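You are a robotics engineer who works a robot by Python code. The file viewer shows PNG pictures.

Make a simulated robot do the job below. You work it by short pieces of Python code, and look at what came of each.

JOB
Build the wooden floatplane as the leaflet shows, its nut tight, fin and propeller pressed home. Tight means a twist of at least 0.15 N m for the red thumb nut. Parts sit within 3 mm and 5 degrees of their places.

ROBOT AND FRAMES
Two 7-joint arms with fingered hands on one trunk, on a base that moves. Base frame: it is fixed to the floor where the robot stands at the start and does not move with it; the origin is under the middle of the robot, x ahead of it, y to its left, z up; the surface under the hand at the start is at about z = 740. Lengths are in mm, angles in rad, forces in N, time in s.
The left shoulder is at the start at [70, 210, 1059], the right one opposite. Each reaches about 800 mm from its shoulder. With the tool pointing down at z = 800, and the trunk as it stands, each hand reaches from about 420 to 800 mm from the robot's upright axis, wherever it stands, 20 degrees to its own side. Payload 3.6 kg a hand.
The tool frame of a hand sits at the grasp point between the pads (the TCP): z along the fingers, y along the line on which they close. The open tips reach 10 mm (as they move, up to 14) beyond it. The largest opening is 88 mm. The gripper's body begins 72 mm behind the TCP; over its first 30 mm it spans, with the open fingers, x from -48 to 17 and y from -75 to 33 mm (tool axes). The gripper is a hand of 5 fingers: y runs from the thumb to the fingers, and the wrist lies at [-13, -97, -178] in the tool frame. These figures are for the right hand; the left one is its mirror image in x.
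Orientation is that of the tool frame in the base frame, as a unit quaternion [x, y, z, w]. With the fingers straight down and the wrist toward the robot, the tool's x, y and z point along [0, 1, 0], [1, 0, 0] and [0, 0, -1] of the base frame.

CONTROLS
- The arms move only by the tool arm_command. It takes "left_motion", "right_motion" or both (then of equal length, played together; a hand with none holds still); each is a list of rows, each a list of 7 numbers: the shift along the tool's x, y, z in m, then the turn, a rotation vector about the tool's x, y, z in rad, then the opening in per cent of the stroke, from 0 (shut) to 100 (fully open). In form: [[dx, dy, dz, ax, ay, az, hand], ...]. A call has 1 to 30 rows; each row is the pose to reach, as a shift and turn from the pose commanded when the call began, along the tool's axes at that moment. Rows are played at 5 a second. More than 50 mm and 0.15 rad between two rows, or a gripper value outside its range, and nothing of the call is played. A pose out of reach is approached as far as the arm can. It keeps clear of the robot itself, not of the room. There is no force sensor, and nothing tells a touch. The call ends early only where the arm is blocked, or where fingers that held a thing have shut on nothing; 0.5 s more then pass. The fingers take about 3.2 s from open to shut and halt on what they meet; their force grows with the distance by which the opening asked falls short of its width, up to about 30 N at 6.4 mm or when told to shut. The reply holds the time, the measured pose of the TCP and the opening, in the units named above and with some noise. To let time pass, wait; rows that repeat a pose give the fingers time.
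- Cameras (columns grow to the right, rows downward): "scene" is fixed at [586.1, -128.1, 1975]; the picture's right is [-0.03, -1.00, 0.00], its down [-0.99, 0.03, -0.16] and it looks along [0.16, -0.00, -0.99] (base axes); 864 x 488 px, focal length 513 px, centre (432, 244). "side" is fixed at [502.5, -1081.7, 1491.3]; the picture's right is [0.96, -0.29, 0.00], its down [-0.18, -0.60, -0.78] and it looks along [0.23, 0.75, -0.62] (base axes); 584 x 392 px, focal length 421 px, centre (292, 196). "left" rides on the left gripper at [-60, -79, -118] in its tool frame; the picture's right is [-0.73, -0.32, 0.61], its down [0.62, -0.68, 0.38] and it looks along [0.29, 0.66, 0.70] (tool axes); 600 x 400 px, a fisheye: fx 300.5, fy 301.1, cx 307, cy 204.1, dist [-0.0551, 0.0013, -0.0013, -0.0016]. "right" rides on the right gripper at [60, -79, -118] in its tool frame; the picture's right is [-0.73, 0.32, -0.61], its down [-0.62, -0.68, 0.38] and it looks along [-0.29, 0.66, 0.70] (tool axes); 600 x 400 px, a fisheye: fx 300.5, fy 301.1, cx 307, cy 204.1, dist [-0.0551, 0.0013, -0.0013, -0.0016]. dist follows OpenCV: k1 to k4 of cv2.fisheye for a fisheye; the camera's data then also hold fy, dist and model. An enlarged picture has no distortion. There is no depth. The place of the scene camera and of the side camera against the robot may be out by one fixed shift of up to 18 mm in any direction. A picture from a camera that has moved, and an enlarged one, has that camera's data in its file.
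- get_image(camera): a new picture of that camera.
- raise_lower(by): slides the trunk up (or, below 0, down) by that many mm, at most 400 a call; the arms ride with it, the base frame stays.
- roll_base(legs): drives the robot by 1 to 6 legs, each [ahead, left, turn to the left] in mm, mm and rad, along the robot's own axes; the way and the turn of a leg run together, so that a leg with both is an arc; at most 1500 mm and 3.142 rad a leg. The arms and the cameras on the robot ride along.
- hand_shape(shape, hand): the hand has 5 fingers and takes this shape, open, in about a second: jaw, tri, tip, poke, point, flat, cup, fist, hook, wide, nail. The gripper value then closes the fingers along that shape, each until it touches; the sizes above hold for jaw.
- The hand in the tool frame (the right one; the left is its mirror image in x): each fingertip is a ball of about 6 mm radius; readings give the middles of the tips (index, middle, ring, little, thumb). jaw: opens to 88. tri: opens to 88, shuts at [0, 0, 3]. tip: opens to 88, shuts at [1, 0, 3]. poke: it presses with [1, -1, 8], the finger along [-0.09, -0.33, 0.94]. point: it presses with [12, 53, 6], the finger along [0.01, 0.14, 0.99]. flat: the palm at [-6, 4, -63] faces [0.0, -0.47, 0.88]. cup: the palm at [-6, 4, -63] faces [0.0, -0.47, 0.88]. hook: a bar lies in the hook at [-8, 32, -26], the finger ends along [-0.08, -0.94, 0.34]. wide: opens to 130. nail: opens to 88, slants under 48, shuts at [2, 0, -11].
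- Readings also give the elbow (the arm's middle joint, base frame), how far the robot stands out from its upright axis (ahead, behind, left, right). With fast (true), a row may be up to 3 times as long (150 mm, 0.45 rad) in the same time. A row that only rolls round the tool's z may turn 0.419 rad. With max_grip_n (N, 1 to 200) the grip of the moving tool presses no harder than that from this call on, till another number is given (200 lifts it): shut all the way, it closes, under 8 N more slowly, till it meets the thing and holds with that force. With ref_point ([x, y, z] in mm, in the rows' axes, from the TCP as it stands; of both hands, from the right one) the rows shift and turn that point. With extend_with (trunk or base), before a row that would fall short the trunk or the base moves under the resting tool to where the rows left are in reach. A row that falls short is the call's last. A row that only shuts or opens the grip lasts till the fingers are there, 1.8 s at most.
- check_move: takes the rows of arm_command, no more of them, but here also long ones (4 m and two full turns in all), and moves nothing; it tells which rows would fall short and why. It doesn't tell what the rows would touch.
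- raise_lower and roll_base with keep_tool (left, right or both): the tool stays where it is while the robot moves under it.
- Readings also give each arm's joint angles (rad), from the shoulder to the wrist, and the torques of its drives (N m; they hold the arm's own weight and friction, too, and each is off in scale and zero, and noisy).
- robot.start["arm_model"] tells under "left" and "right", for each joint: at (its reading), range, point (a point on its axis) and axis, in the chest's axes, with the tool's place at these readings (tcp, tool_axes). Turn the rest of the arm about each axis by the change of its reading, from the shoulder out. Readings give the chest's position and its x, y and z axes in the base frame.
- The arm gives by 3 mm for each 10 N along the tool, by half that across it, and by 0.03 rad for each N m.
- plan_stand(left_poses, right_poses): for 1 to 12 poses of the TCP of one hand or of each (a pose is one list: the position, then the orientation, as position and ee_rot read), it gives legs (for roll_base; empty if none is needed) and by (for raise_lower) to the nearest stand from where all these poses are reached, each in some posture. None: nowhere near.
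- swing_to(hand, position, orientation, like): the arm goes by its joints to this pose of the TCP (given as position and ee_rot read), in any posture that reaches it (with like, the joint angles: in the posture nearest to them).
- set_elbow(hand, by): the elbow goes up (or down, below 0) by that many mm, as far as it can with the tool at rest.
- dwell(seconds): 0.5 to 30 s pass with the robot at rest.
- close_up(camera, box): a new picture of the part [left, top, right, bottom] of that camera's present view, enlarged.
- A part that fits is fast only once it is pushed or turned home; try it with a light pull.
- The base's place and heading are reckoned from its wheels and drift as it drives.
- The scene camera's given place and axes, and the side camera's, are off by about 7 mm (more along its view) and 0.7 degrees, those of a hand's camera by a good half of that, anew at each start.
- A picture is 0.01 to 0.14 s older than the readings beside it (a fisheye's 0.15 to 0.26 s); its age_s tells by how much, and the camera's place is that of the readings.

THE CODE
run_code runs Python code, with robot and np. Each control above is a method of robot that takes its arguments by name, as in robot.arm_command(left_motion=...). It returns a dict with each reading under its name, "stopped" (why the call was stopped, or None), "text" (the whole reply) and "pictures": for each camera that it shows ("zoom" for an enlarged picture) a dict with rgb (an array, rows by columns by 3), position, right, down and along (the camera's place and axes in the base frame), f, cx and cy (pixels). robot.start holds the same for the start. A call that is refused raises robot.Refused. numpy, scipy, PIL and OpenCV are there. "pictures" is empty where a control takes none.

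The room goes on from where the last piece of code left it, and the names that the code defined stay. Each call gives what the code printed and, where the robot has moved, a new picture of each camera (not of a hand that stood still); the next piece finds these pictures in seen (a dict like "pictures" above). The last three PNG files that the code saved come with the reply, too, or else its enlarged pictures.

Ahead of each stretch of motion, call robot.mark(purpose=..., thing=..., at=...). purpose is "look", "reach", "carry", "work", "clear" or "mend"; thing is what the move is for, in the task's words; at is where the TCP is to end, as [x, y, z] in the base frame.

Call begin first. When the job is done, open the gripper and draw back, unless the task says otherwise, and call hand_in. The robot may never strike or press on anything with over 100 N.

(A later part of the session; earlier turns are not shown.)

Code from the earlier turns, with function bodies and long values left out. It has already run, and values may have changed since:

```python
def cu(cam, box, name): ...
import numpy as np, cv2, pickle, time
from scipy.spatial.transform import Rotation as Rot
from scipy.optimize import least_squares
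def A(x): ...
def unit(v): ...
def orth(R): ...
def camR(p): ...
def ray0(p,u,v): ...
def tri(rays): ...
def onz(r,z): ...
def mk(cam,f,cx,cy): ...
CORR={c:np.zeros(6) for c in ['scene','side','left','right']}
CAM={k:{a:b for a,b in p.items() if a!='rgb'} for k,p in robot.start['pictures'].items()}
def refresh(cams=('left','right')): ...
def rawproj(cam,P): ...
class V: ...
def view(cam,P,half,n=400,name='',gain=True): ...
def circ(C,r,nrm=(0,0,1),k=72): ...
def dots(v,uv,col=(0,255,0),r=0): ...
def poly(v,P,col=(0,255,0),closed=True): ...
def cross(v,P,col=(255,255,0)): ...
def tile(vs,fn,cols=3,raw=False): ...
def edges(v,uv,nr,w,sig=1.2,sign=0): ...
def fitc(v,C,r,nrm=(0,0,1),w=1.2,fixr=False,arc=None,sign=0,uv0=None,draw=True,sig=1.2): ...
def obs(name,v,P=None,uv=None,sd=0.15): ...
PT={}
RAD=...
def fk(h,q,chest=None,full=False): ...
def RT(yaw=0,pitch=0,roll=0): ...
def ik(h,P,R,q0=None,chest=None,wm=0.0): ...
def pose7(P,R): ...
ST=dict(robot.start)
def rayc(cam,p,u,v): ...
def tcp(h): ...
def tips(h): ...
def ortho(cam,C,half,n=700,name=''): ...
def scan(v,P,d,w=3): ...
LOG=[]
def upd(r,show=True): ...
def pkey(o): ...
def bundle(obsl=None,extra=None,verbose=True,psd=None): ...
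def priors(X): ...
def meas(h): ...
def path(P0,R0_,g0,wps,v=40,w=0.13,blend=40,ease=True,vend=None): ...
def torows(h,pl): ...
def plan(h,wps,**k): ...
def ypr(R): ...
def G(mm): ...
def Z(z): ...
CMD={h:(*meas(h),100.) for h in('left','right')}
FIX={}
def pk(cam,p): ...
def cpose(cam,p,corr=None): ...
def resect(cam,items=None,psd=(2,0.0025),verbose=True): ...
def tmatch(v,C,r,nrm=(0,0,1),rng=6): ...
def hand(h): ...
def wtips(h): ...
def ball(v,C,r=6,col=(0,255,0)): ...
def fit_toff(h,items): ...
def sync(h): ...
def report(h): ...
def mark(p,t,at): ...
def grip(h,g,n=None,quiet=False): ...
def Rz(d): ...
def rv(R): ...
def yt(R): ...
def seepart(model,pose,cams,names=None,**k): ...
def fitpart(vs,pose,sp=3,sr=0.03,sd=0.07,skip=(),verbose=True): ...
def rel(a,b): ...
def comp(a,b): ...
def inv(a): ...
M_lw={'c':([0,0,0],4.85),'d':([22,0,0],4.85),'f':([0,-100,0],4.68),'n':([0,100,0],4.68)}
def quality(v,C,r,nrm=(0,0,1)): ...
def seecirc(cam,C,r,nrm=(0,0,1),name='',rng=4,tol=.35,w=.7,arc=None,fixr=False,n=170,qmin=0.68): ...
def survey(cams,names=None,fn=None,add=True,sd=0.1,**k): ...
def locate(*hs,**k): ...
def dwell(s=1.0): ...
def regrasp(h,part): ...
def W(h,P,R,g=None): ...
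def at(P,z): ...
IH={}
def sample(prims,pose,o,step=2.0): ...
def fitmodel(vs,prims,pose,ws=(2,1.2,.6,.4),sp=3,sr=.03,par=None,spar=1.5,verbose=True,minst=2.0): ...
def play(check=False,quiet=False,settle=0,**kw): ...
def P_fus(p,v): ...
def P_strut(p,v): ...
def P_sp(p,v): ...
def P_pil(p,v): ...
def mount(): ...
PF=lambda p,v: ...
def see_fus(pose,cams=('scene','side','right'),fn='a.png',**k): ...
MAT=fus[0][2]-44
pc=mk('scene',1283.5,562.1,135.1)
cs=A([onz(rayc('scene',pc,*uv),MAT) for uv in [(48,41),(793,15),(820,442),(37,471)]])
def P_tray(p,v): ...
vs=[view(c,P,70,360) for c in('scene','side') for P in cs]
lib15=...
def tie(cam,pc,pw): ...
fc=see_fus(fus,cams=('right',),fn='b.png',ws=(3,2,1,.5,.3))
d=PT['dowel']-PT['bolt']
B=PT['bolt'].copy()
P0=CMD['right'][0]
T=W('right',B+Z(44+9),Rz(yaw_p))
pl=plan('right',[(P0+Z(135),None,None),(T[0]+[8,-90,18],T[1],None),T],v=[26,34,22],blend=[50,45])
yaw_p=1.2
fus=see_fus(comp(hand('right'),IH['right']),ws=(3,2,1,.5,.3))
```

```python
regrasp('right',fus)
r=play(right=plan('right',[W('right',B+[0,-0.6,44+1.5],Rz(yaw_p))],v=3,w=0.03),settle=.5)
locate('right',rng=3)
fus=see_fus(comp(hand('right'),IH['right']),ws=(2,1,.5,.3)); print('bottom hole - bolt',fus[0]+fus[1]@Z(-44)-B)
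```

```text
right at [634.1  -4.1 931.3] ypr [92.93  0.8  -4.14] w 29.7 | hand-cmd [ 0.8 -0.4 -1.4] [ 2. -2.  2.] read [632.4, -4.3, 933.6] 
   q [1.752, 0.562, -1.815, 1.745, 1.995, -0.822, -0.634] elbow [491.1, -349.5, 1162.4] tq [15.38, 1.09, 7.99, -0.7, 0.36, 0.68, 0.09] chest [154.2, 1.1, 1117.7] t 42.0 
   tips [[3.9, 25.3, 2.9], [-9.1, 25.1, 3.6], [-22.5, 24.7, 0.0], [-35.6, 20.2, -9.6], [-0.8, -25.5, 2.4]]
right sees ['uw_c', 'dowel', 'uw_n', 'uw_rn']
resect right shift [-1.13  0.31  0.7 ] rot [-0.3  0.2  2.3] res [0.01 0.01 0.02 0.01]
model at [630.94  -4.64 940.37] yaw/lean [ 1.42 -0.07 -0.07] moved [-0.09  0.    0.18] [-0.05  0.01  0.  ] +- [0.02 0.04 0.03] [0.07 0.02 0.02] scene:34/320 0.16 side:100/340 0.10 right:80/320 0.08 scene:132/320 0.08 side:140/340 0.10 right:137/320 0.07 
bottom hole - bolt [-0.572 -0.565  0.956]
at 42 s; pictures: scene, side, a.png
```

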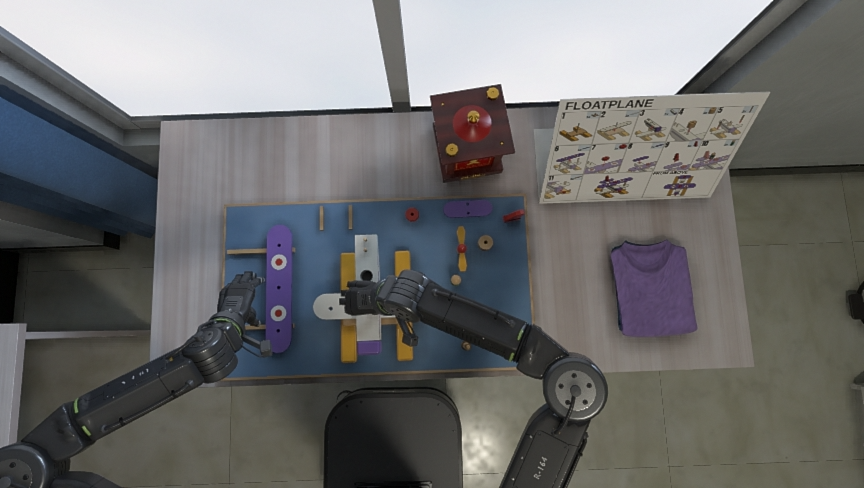

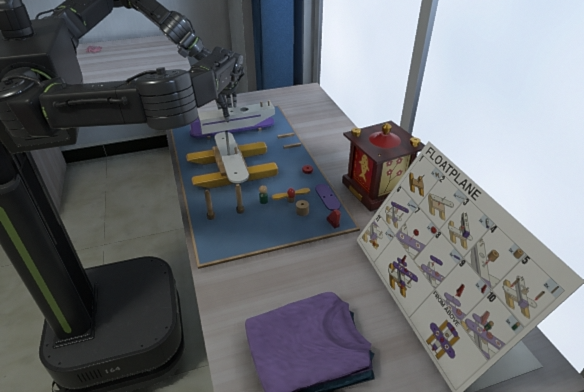

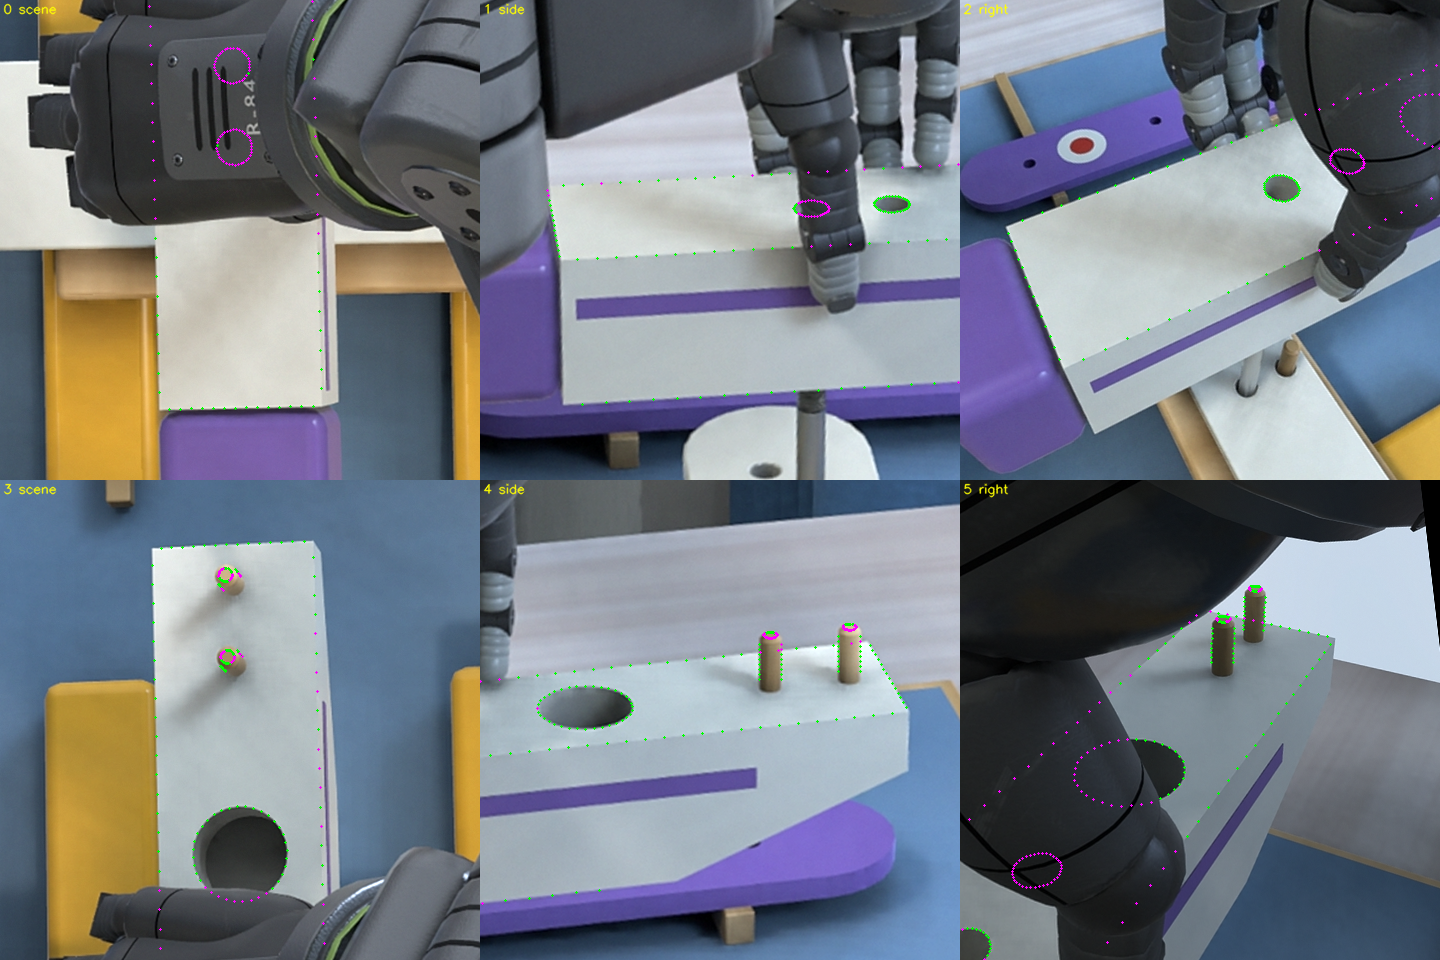

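```python
regrasp('right',fus)
r=play(right=plan('right',[W('right',B+[-.1,-0.1,44-.5],Rz(yaw_p)),W('right',B+[0,0,44-8],Rz(yaw_p))],v=3,blend=0))
locate('right',rng=3)
fus=see_fus(comp(hand('right'),IH['right']),ws=(2,1,.5,.3)); print('bottom hole - bolt',fus[0]+fus[1]@Z(-44)-B)
```

```text
right at [634.5  -5.2 923.1] ypr [92.61  0.89 -3.97] w 28.8 | hand-cmd [ 1.1 -2.1  0.1] [-0.  1. -4.] read [633.9, -4.2, 925.4] 
   q [1.737, 0.56, -1.824, 1.747, 1.974, -0.805, -0.623] elbow [492.5, -348.4, 1158.3] tq [14.84, 1.11, 7.75, -0.51, 0.31, 0.74, 0.1] chest [154.2, 1.1, 1117.7] t 43.5 
   tips [[4.2, 25.8, 4.6], [-8.4, 25.0, 4.2], [-22.5, 24.7, 0.0], [-35.6, 20.2, -9.6], [-0.8, -25.5, 2.4]]
right sees ['uw_c', 'uw_n', 'uw_rn']
resect right shift [-0.87  1.3   0.28] rot [0.7 0.2 0.8] res [0.01 0.01 0.01]
model at [630.65  -4.47 930.56] yaw/lean [ 0.86 -0.48  0.39] moved [-1.02  0.21 -1.26] [-0.42 -0.58 -0.15] +- [0.02 0.04 0.04] [0.08 0.03 0.02] scene:34/320 0.14 side:98/340 0.09 right:16/320 0.22 scene:133/320 0.08 side:147/340 0.11 right:37/320 0.18 
bottom hole - bolt [-0.536 -0.75  -8.861]
at 43 s; pictures: scene, right, side, a.png
```

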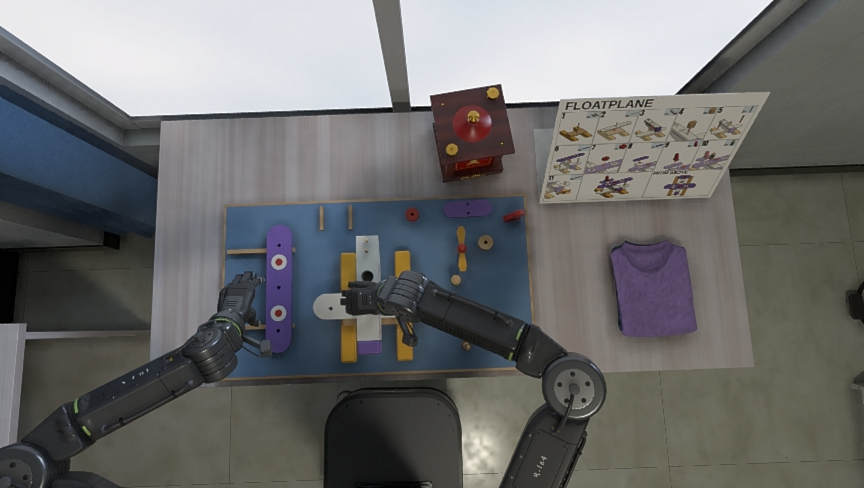

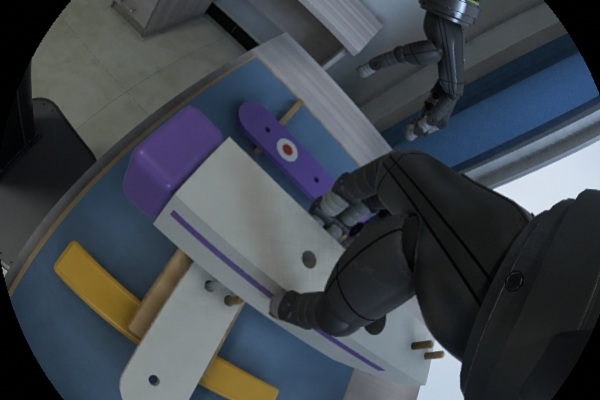

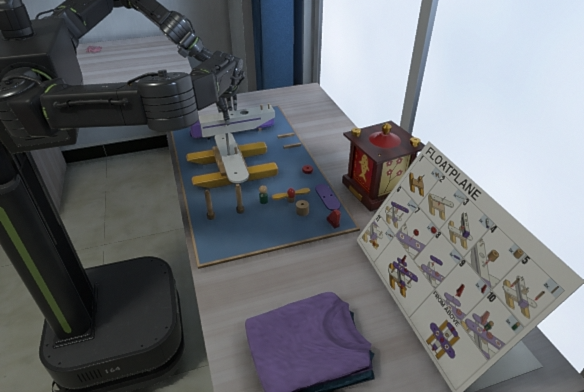

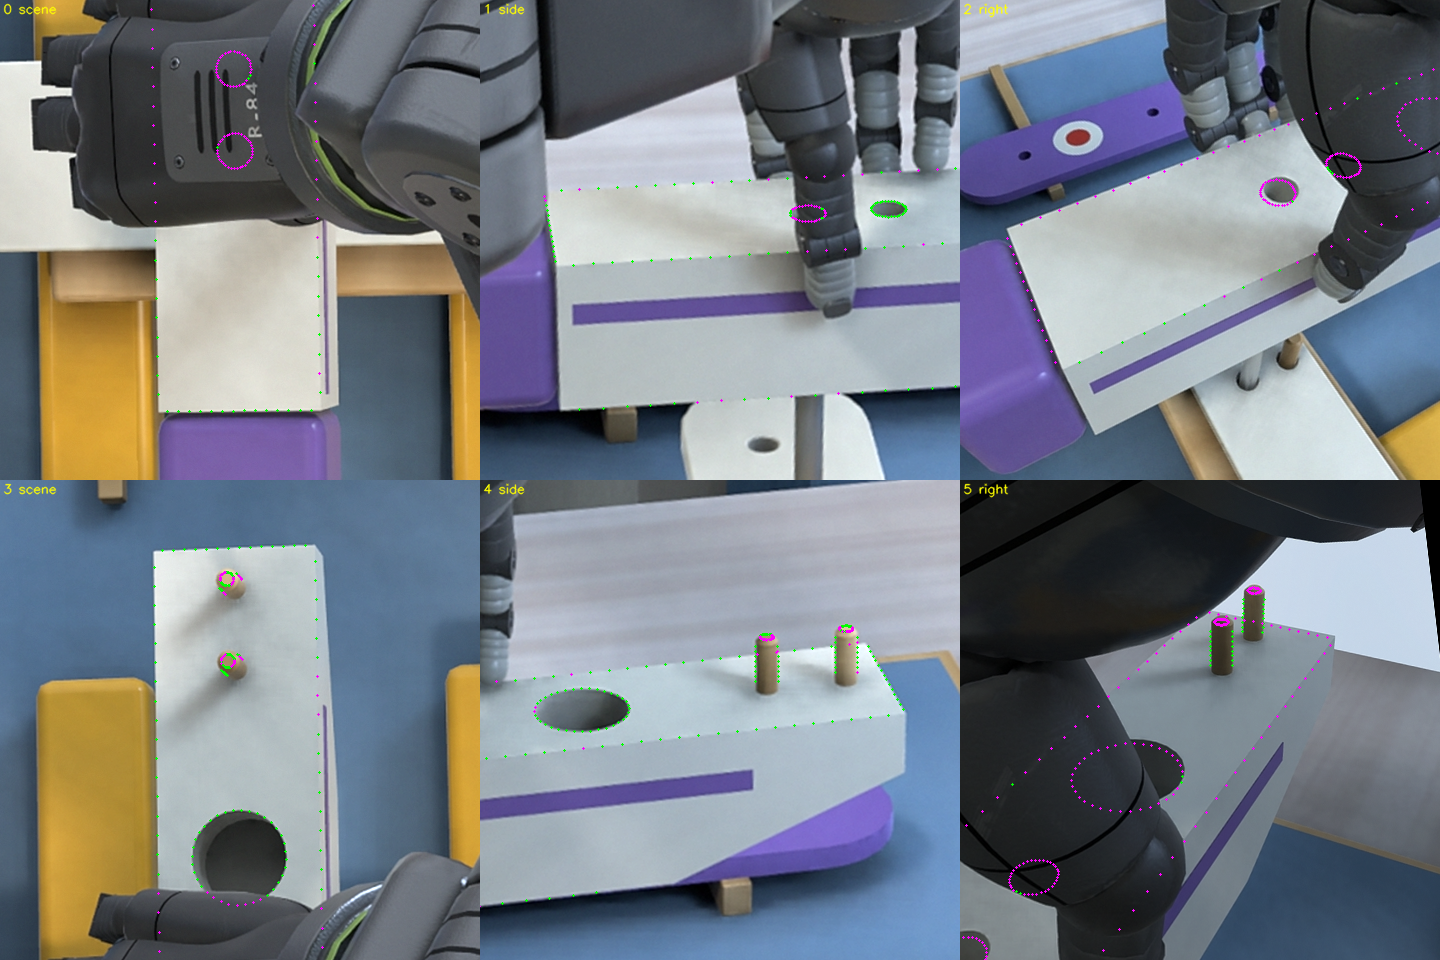

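```python
regrasp('right',fus)
r=play(right=plan('right',[W('right',at(B,922),Rz(yaw_p)),W('right',at(B,869.5),Rz(yaw_p))],v=[6,10],blend=0),settle=.5)
locate('right',rng=3)
fus=see_fus(comp(hand('right'),IH['right']),ws=(2,1,.5,.3)); print('dowel hole - dowel',fus[0]+fus[1]@A([22,0,-44])-PT['dowel'])
```

```text
right at [633.9  -3.7 862. ] ypr [92.89  0.45 -3.37] w 28.8 | hand-cmd [-0.4 -0.5 -0.4] [-0.  2. -2.] read [633.5, -4.7, 863.7] 
   q [1.625, 0.538, -1.873, 1.7, 1.93, -0.719, -0.686] elbow [496.5, -345.5, 1125.3] tq [15.99, 0.65, 7.92, 0.07, 0.37, 0.68, 0.11] chest [154.3, 1.1, 1117.6] t 45.9 
   tips [[4.2, 25.8, 4.6], [-10.1, 26.1, 4.1], [-22.5, 24.7, 0.0], [-35.6, 20.2, -9.6], [-0.8, -25.5, 2.4]]
right sees ['uw_c', 'uw_n', 'uw_rn']
resect right shift [-0.68  0.57  0.23] rot [ 0.3 -0.3  0.8] res [0.01 0.01 0.01]
model at [631.5   -4.04 870.12] yaw/lean [1.4  0.03 0.05] moved [ 1.07 -0.18  0.69] [-0.06 -0.08  0.26] +- [0.02 0.04 0.04] [0.08 0.02 0.03] scene:32/320 0.15 side:100/340 0.08 right:48/320 0.17 scene:136/320 0.08 side:146/340 0.10 right:129/320 0.14 
dowel hole - dowel [-0.071 -0.07   4.066]
at 46 s; pictures: scene, right, side, a.png
```

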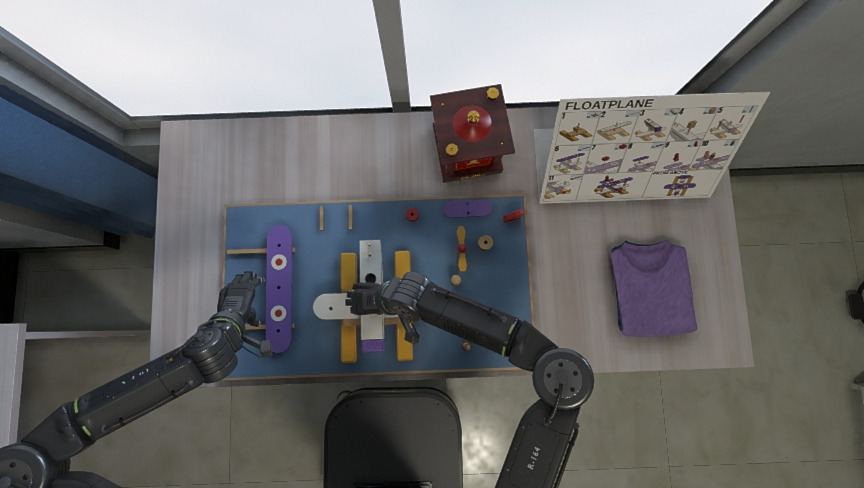

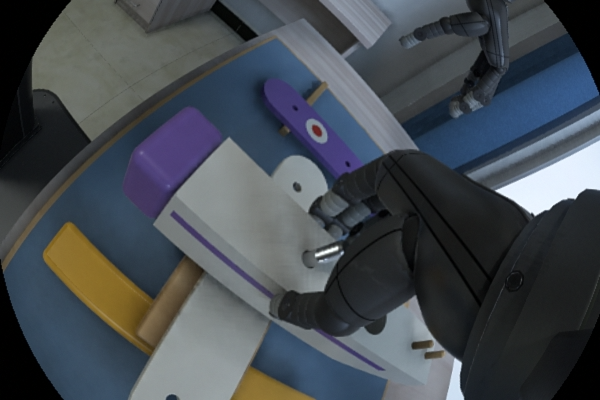

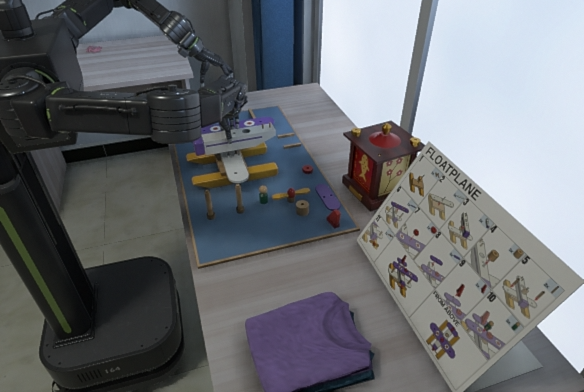

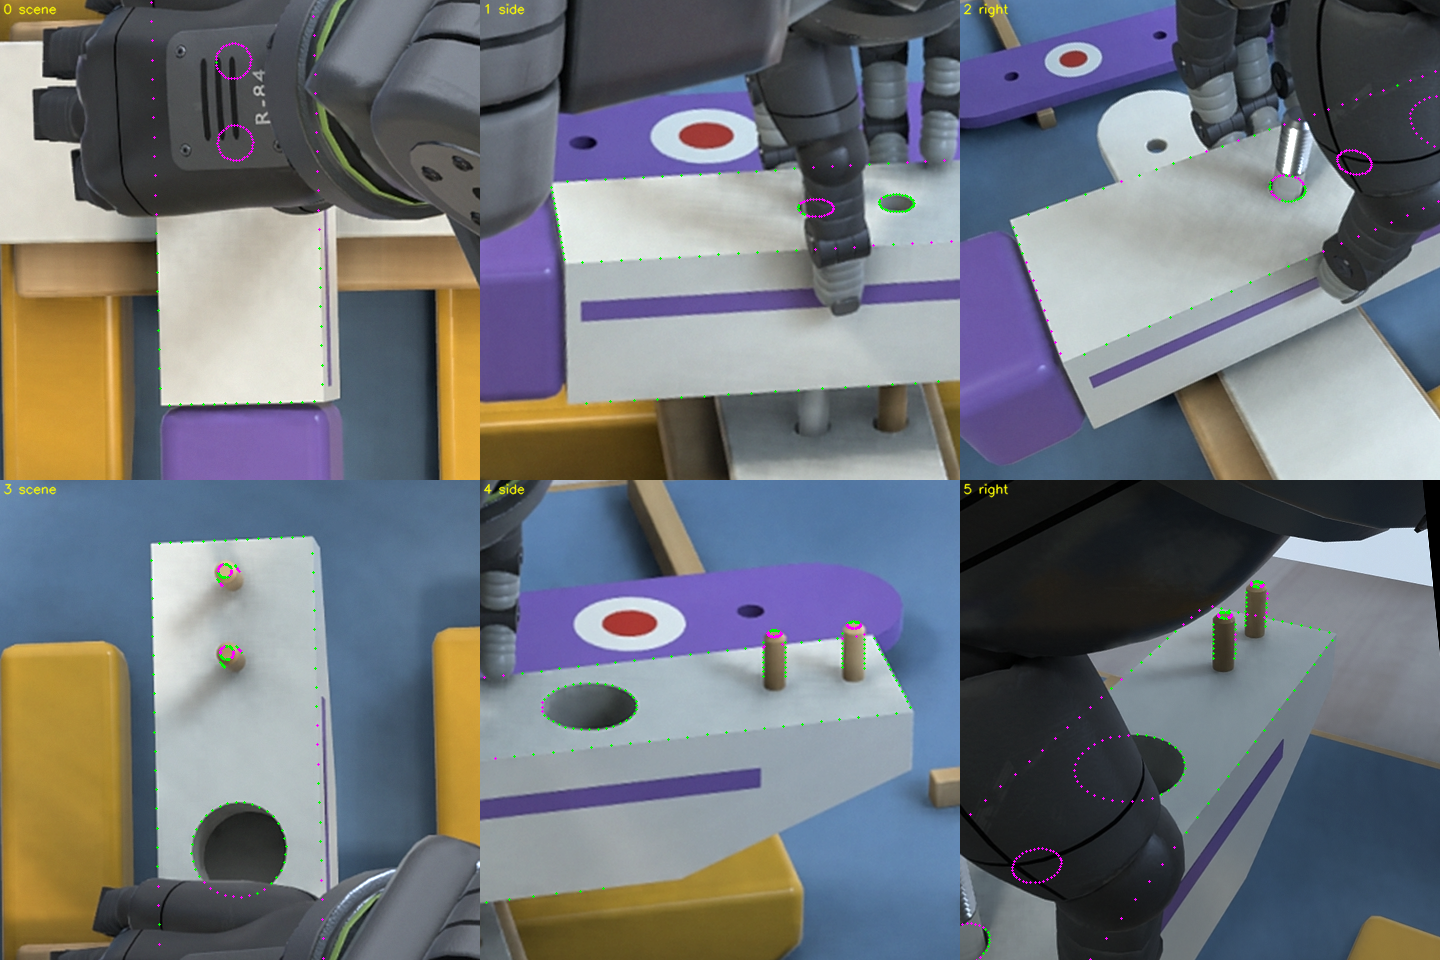

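```python
regrasp('right',fus)
r=play(right=plan('right',[W('right',at(B,861),Rz(yaw_p)),W('right',at(B,844),Rz(yaw_p))],v=[4,7],blend=0))
fus=see_fus((at(B,844),Rz(yaw_p)),cams=('scene','side'),ws=(3,2,1,.5,.3))
assert fus[0][2]<846
mark('clear','fuselage',at(B,925))
r=grip('right',G(58),quiet=True)
P0=CMD['right'][0]; Sp=PT['spacer']; print(Sp)
mark('reach','spacer',Sp-Z(9))
r=play(right=plan('right',[(at(P0,935),None,None),([715,-150,925],RT(55),None),(at(Sp,860),RT(25),None)],v=[28,40,35],blend=[30,60]))
r=upd(robot.hand_shape(shape='tri',hand='right')); CMD['right']=(*CMD['right'][:2],100.); 
locate('right',rng=3); report('right')
fus=see_fus(fus,cams=('scene','side'),ws=(2,1,.5,.3))
```

```text
right at [635.5  -3.9 836.5] ypr [92.93  0.37 -3.5 ] w 28.8 | hand-cmd [ 2.2 -0.9  0.4] [ 0. -1.  3.] read [635.5, -3.6, 839.4] 
   q [1.58, 0.518, -1.901, 1.663, 1.922, -0.679, -0.723] elbow [500.2, -336.7, 1113.4] tq [15.84, 1.14, 7.81, -1.08, -0.09, 0.96, -0.02] chest [153.3, 1.4, 1120.2] t 47.7 
   tips [[4.2, 25.8, 4.6], [-9.4, 25.4, 3.5], [-22.5, 24.7, 0.0], [-35.6, 20.2, -9.6], [-0.8, -25.5, 2.4]]
model at [632.83  -3.74 844.88] yaw/lean [0.94 0.05 0.01] moved [1.27 0.28 0.88] [-0.01  0.05 -0.26] +- [0.02 0.04 0.04] [0.08 0.03 0.02] scene:34/320 0.14 side:101/340 0.09 scene:133/320 0.07 side:151/340 0.09 
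[ 779.992 -262.976  774.844]
right at [ 781.4 -264.4  860.3] ypr [25.22 -0.18 -0.37] w 60.8 | hand-cmd [ 1.4 -1.5  0.3] [-4. -6.  4.] read [780.5, -264.0, 862.6] 
   q [1.775, 0.833, -2.145, 1.414, 1.705, -0.534, 0.113] elbow [444.2, -420.8, 1146.8] tq [14.42, -0.88, 6.23, -1.44, -0.01, 0.54, 0.14] chest [153.7, 0.5, 1117.5] t 53.1 
   tips [[5.2, 35.6, 3.8], [-9.4, 35.1, 4.4], [-24.2, 35.1, 0.1], [-36.8, 36.4, -10.8], [-0.3, -36.0, 3.0]]
right sees ['nut', 'tp1', 'tp2', 'spacer']
Traceback (most recent call last):
  File "code45", line 12, in <module>
    locate('right',rng=3); report('right')
    ~~~~~~^^^^^^^^^^^^^^^
ValueError: operands could not be broadcast together with shapes (0,) (3,)
at 56 s; pictures: scene, right, side, a.png
```

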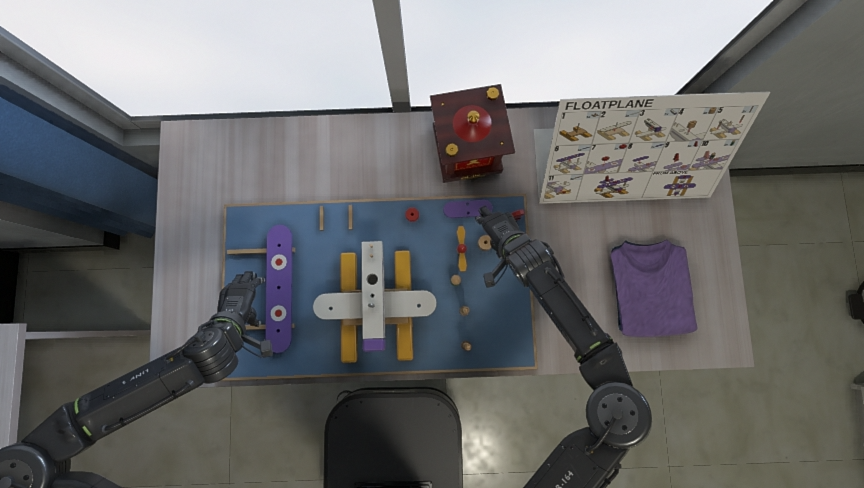

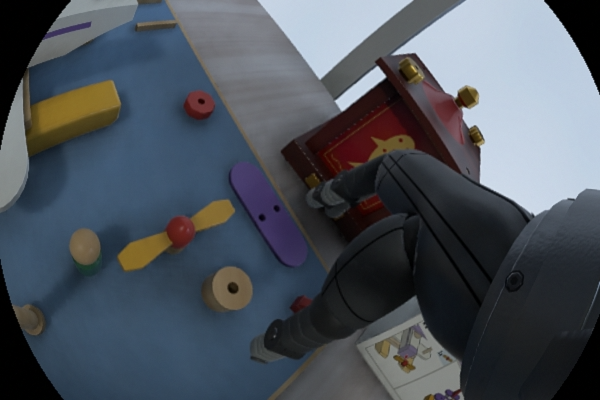

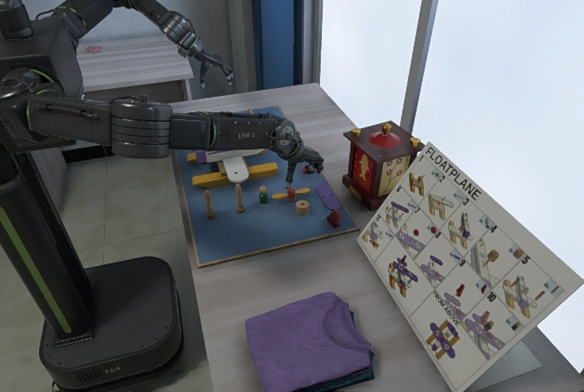

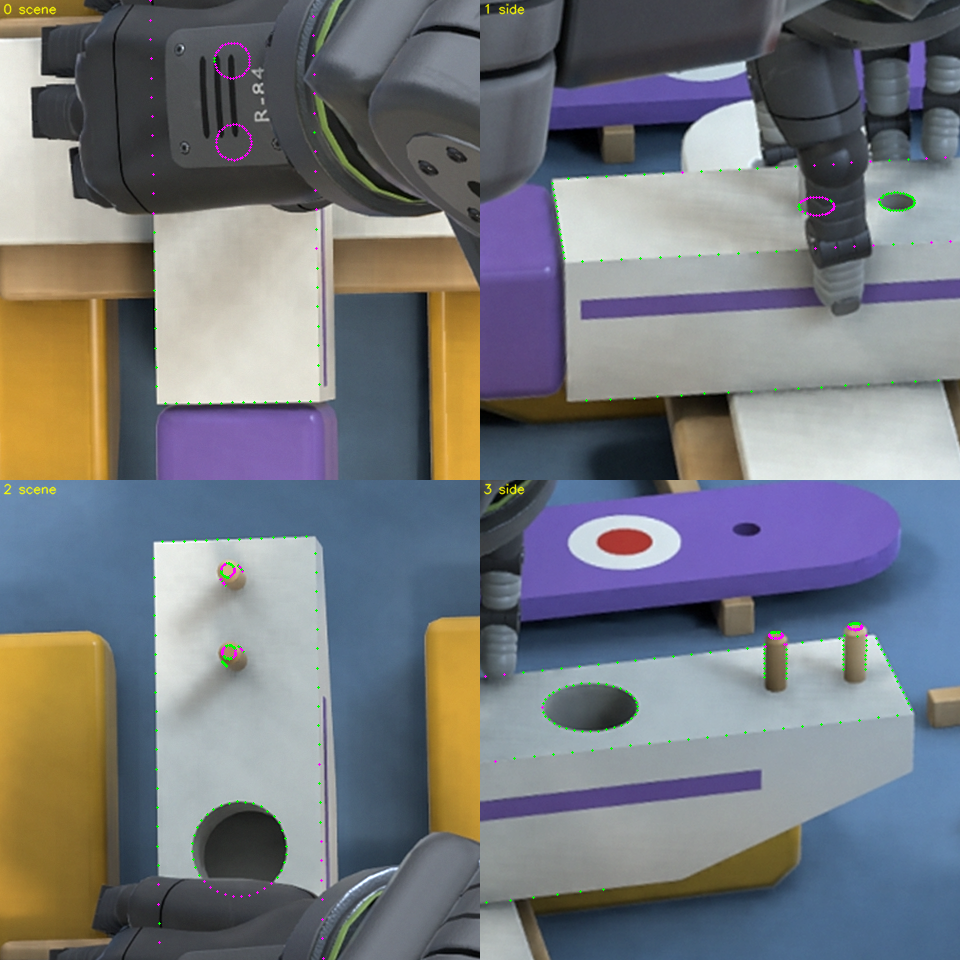

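```python
def locate(*hs,**k):
    for i in range(8):
        old=[pk(h,CAM[h]) for h in hs]; refresh(hs)
        if old==[pk(h,CAM[h]) for h in hs]: break
        time.sleep(.5)
    vs=survey(hs,**k)
    for h in hs:
        ok=[v.name.split()[0] for v in vs if v.ok and v.cam==h]; print(h,'sees',ok)
        if ok: resect(h)
    return vs
RAD.pop('dowel'); RAD.pop('bolt')
locate('right','left',rng=3); report('right')
fus=see_fus(fus,cams=('scene','side','left'),ws=(2,1,.5,.3))
def see_bolt(cams=('scene','side','left','right')):
    vs=[seecirc(c,B,3.0,name='bolt',rng=3) for c in cams]; vs=[v for v in vs if v]
    print('bolt',[(v.cam,v.C.round(2)) for v in vs if v.ok]); return vs
vs=see_bolt()
lw=(at(B,799.5),Rz(1.0))
v2=seepart(M_lw,lw,['left','scene','side','right'],names=['f','n'],rng=4,tol=.5); lw=fitpart(v2,lw,sr=.02)
tile(vs+v2,'b.png',8)
```

```text
right sees ['nut', 'tp1', 'tp2', 'spacer']
resect right shift [-0.24  0.26  0.52] rot [-0.3 -0.5  0.6] res [0.01 0.01 0.02 0.01]
left sees ['tp1', 'tp2', 'uw_c', 'uw_f', 'uw_n', 'uw_rf', 'uw_rn']
resect left shift [ 0.18 -0.96 -0.18] rot [-0.   0.3 -1.2] res [0.02 0.02 0.02 0.   0.02 0.03 0.01]
right at [ 781.3 -264.1  860.9] ypr [25.24 -0.2  -0.38] w 80.6 | hand-cmd [ 1.3 -1.1  0.9] [-5. -6.  4.] read [780.5, -263.9, 862.7] 
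   q [1.775, 0.833, -2.145, 1.414, 1.703, -0.534, 0.113] elbow [444.2, -420.8, 1146.8] tq [14.36, -0.24, 6.21, -1.35, 0.08, 0.57, 0.08] chest [153.7, 0.5, 1117.5] t 54.0 
   tips [[6.5, 46.6, 3.5], [-6.8, 49.8, 3.0], [-21.7, -5.1, -42.5], [-29.6, -8.1, -47.8], [0.1, -50.1, 1.0]]
model at [632.82  -4.13 843.77] yaw/lean [ 1.04  0.21 -0.54] moved [-0.01 -0.39 -1.11] [0.55 0.16 0.1 ] +- [0.02 0.02 0.05] [0.13 0.04 0.02] scene:106/320 0.11 side:17/340 0.10 left:77/320 0.15 scene:157/320 0.07 side:7/340 0.21 left:75/320 0.16 
bolt [('scene', array([631.95,  -4.03, 895.42]))]
part at [631.24  -3.94 799.46] yaw/lean [ 0.93 -0.    0.02] moved [-0.32  0.08 -0.04] [-0.02 -0.   -0.07] +- [0.04 0.04 0.11] [0.07 1.15 0.02] res [0.06 0.21 0.1  0.16]
at 67 s; pictures: a.png, b.png
```

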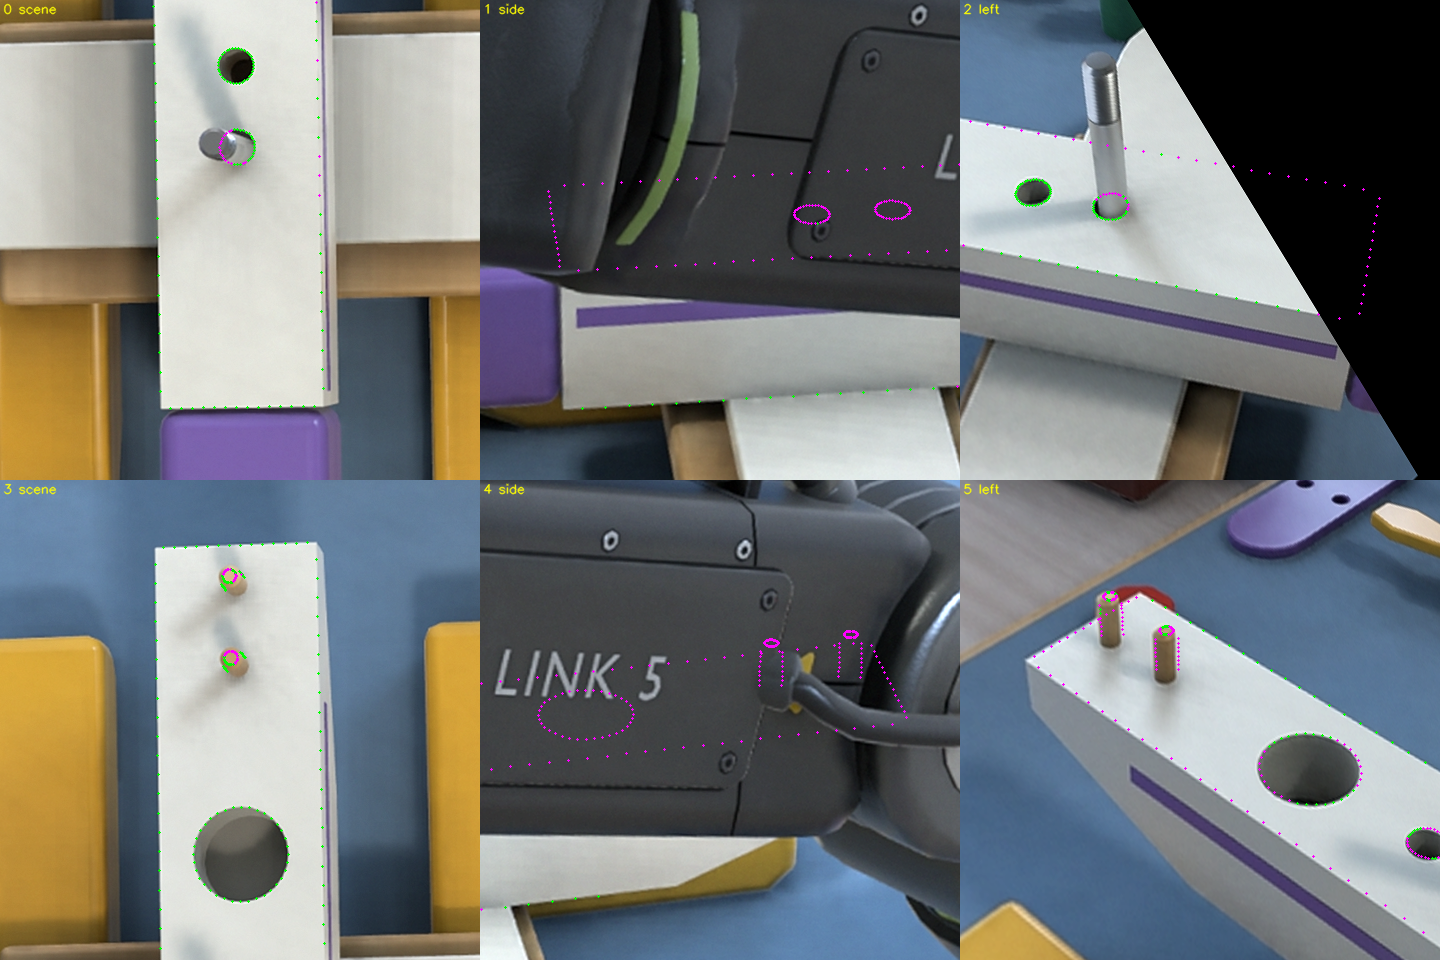

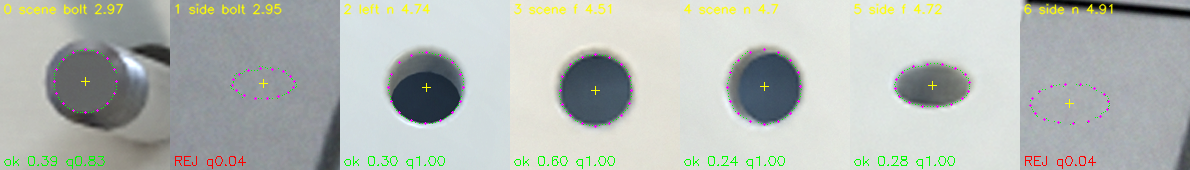

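```python
lib16=r'''
CUR={}
def cpose(cam,p,corr=None):
    if corr is None and cam in CUR: return CUR[cam]
    c=CORR[cam] if corr is None else corr
    R=camR(p); return A(p['position'])+R@c[:3], R@Rot.from_rotvec(c[3:]).as_matrix()
def upd(r,show=True):
    ST.update({k:v for k,v in r.items() if k not in('pictures',)}); CUR.clear(); refresh()
    LOG.append(dict(st={k:v for k,v in ST.items() if k not in('pictures','arm_model')},cam={c:dict(CAM[c]) for c in('left','right')}))
    if r.get('stopped'): print('STOPPED:',r['stopped'])
    if show=='all': print(r['text'])
    return r
def resect(cam,items,psd=(1.2,0.002)):
    p=CAM[cam]; X=A([i[0] for i in items]); D=A([i[1] for i in items]); sd=0.1
    def f(x):
        o,R=cpose(cam,p,CORR[cam]+x); return np.r_[(np.cross((X-o)@R,D)/sd).ravel(),x[:3]/psd[0],x[3:]/psd[1]]
    s=least_squares(f,np.zeros(6),x_scale=[1,1,1,.002,.002,.002]); CUR[cam]=cpose(cam,p,CORR[cam]+s.x)
    print('   shift',(camR(p)@s.x[:3]).round(2),'rot',(camR(p)@s.x[3:]*1000).round(1),'res',(np.linalg.norm(s.fun[:-6].reshape(-1,3),axis=1)*sd).round(2))
def locate(*hs,**k):
    vs=survey(hs,add=False,**k)
    for h in hs:
        ok=[v for v in vs if v.ok and v.cam==h]; print(h,'sees',[v.name.split()[0] for v in ok],end='')
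        if ok: resect(h,[(PT[v.name.split()[0]],v.dcam(*v.uv)) for v in ok])
        else: print()
    return vs
def tie(cam,pc,pw):
    c=cpose(cam,CAM[cam]); n=comp(pw,rel(pc,c)); CUR[cam]=n; print('tie',cam,(n[0]-c[0]).round(2),rv(n[1]@c[1].T).round(2))
def see(prims,pose,off,half,cams=('scene','side','right'),fn='a.png',n=440,**k):
    vs=[view(c,pose[0]+pose[1]@A(off),half,n) for c in cams]
    out=fitmodel(vs,prims,pose,**k)
    if fn: tile(vs,fn,4)
    return out
'''
exec(lib16)
B=A([631.95,-4.03,895.42])
locate('right',rng=3); sync('right')
Pg=Sp-Z(9); Rg=RT(25)
r=play(right=plan('right',[(Pg+Z(35),Rg,G(54)),(Pg,Rg,G(52))],v=[13,12],blend=0))
RAD.pop('spacer')
locate('right',rng=3); report('right')
PS=P_sp([17,28],None)
spc=see(PS,(Sp,np.eye(3)),[0,0,-12],36,sr=.002)
```

```text
right sees ['nut', 'tp1', 'tp2', 'spacer']   shift [-0.23  0.22  0.47] rot [-0.1 -0.6  0.8] res [0.02 0.03 0.02 0.03]
right at [ 780.9 -261.9  764.4] ypr [24.84 -0.18  0.27] w 51.4 | hand-cmd [ 0.9  1.1 -1.4] [ 6. -1. -3.] read [779.8, -261.9, 767.8] 
   q [1.553, 0.75, -2.147, 1.269, 1.702, -0.36, 0.077] elbow [460.8, -402.3, 1098.5] tq [14.45, 0.51, 5.24, -1.11, -0.01, 0.64, 0.15] chest [153.5, 0.4, 1119.9] t 72.6 
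   tips [[6.9, 31.7, 1.9], [-7.1, 32.3, 2.8], [-21.2, -6.3, -46.5], [-29.1, -7.1, -52.3], [-0.2, -33.2, 2.3]]
right sees ['nut', 'tp1']   shift [-0.36 -0.57  2.6 ] rot [-0.3 -1.2  0.9] res [0.03 0.04]
right at [ 780.7 -262.4  767.2] ypr [24.89 -0.24  0.22] w 51.4 | hand-cmd [0.7 0.6 1.3] [ 5. -2. -2.] read [779.8, -261.9, 767.8] 
   q [1.553, 0.75, -2.147, 1.269, 1.702, -0.36, 0.077] elbow [460.8, -402.3, 1098.5] tq [14.45, 0.51, 5.24, -1.11, -0.01, 0.64, 0.15] chest [153.5, 0.4, 1119.9] t 72.6 
   tips [[6.9, 31.7, 1.9], [-7.1, 32.3, 2.8], [-21.2, -6.3, -46.5], [-29.1, -7.1, -52.3], [-0.2, -33.2, 2.3]]
model at [ 780.03 -262.89  774.72] yaw/lean [ 0.   -0.05  0.04] moved [ 0.03  0.09 -0.13] [-0.04 -0.05 -0.  ] +- [0.03 0.03 0.04] [0.09 0.09 0.11] scene:35/110 0.15 side:97/110 0.09 right:106/110 0.13
at 73 s; pictures: scene, right, side, a.png
```

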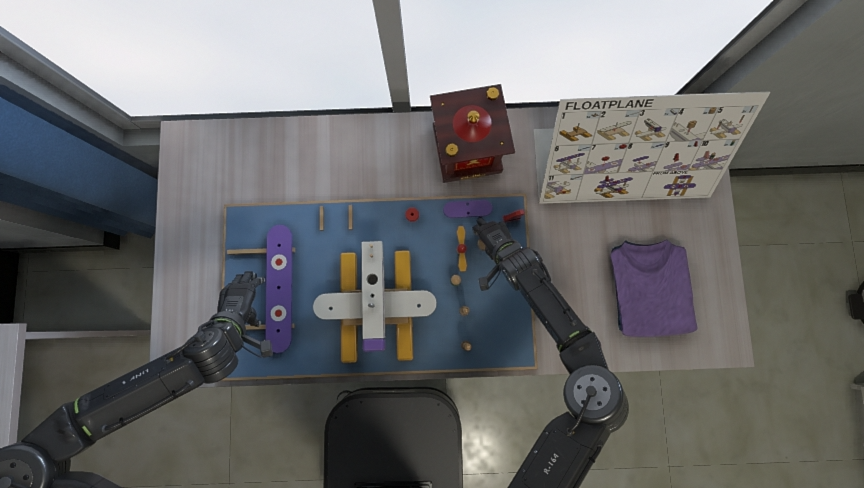

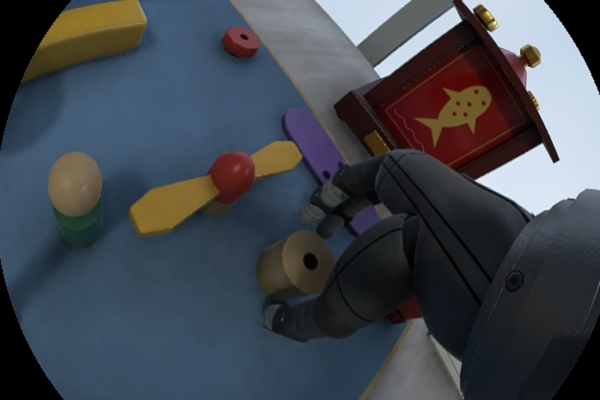

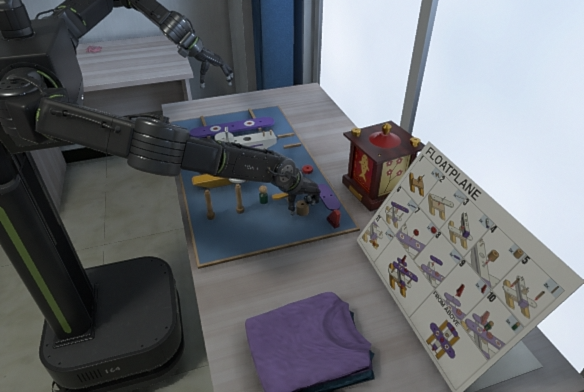

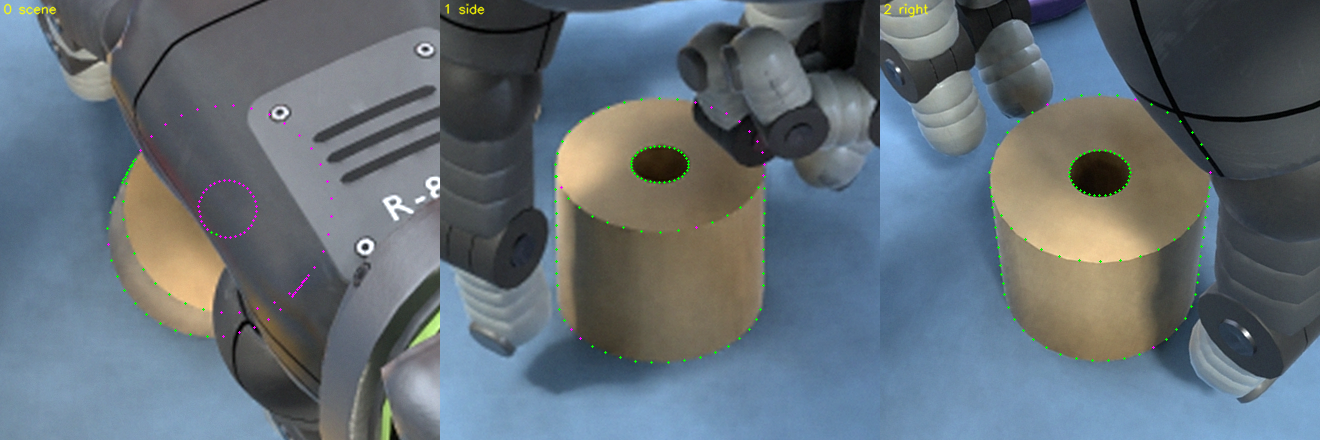

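```python
r=grip('right',0,12)
locate('right',rng=3)
spc=see(PS,spc,[0,0,-12],36,fn='b.png',sr=.05)
print(regrasp('right',spc)[0])
Rs=Rz(-15)
P0=CMD['right'][0]; T=W('right',B+Z(28+6),Rs); mark('carry','spacer',T[0]-Z(57))
r=play(right=plan('right',[(P0+Z(110),None,None),(T[0]+[25,-50,22],T[1],None),T],v=[30,38,18],blend=[50,30]),settle=1)
locate('right','left',rng=3)
spc=see(PS,comp(hand('right'),IH['right']),[0,0,-14],36,sr=.05,ws=(3,2,1,.5,.3)); print('hole - bolt',spc[0]+spc[1]@Z(-28)-B)
```

```text
right at [ 780.8 -261.8  764.3] ypr [24.83 -0.19  0.27] w 25.8 | hand-cmd [ 0.8  1.2 -1.5] [ 6. -1. -3.] read [779.7, -261.8, 767.7] 
   q [1.553, 0.75, -2.149, 1.269, 1.7, -0.36, 0.079] elbow [462.1, -400.0, 1099.6] tq [14.9, 0.91, 5.6, -1.0, 0.06, 0.58, 0.1] chest [153.5, 0.4, 1119.9] t 74.6 
   tips [[7.6, 16.7, 3.1], [-7.7, 17.9, 2.6], [-20.7, -6.6, -50.4], [-29.8, -6.0, -55.8], [-0.4, -20.7, 2.5]]
right sees ['nut', 'tp1', 'tp2']   shift [-0.31 -0.37  0.42] rot [-0.9 -0.2  0.6] res [0.02 0.02 0.01]
model at [ 779.25 -262.2   775.05] yaw/lean [-0.    0.06  0.74] moved [-0.78  0.69  0.33] [-0.69  0.11 -0.  ] +- [0.04 0.04 0.05] [0.15 0.17 2.86] scene:38/110 0.17 side:78/110 0.11 right:80/110 0.08 
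[  0.601  -1.136 -10.239]
right at [634.   -4.5 919.5] ypr [ 9.59 -0.32  0.5 ] w 25.8 | hand-cmd [ 0.7 -0.2  0.3] [-7.  3. -5.] read [634.0, -2.8, 923.5] 
   q [1.923, 0.4, -1.998, 2.044, 1.031, -1.134, 1.672] elbow [495.3, -306.3, 1209.8] tq [13.74, 1.48, 6.21, -0.9, -0.35, 0.1, 0.07] chest [154.0, 1.7, 1117.6] t 80.0 
   tips [[6.9, 17.3, 3.2], [-7.5, 17.5, 3.2], [-21.6, -4.3, -55.1], [-30.8, -4.4, -58.3], [-0.4, -20.9, 1.9]]
right sees ['uw_c', 'uw_f', 'uw_n', 'uw_rf', 'uw_rn']   shift [-1.09  0.54  0.65] rot [ 0.8 -0.3  2. ] res [0.04 0.03 0.02 0.03 0.03]
left sees ['tp1', 'tp2', 'uw_c', 'uw_f', 'uw_n', 'uw_rf', 'uw_rn']   shift [-0.16  0.14  0.26] rot [-0.4 -0.2 -0.2] res [0.08 0.08 0.03 0.02 0.03 0.05 0.02]
model at [631.91  -3.57 930.22] yaw/lean [-15.16  -0.11  -0.37] moved [ 0.15 -0.19 -0.16] [ 0.72 -0.25 -0.  ] +- [0.04 0.04 0.03] [0.15 0.18 2.86] scene:4/110 0.12 side:90/110 0.10 right:70/110 0.09 
hole - bolt [0.018 0.64  6.8  ]
at 80 s; pictures: scene, right, side, b.png, a.png
```

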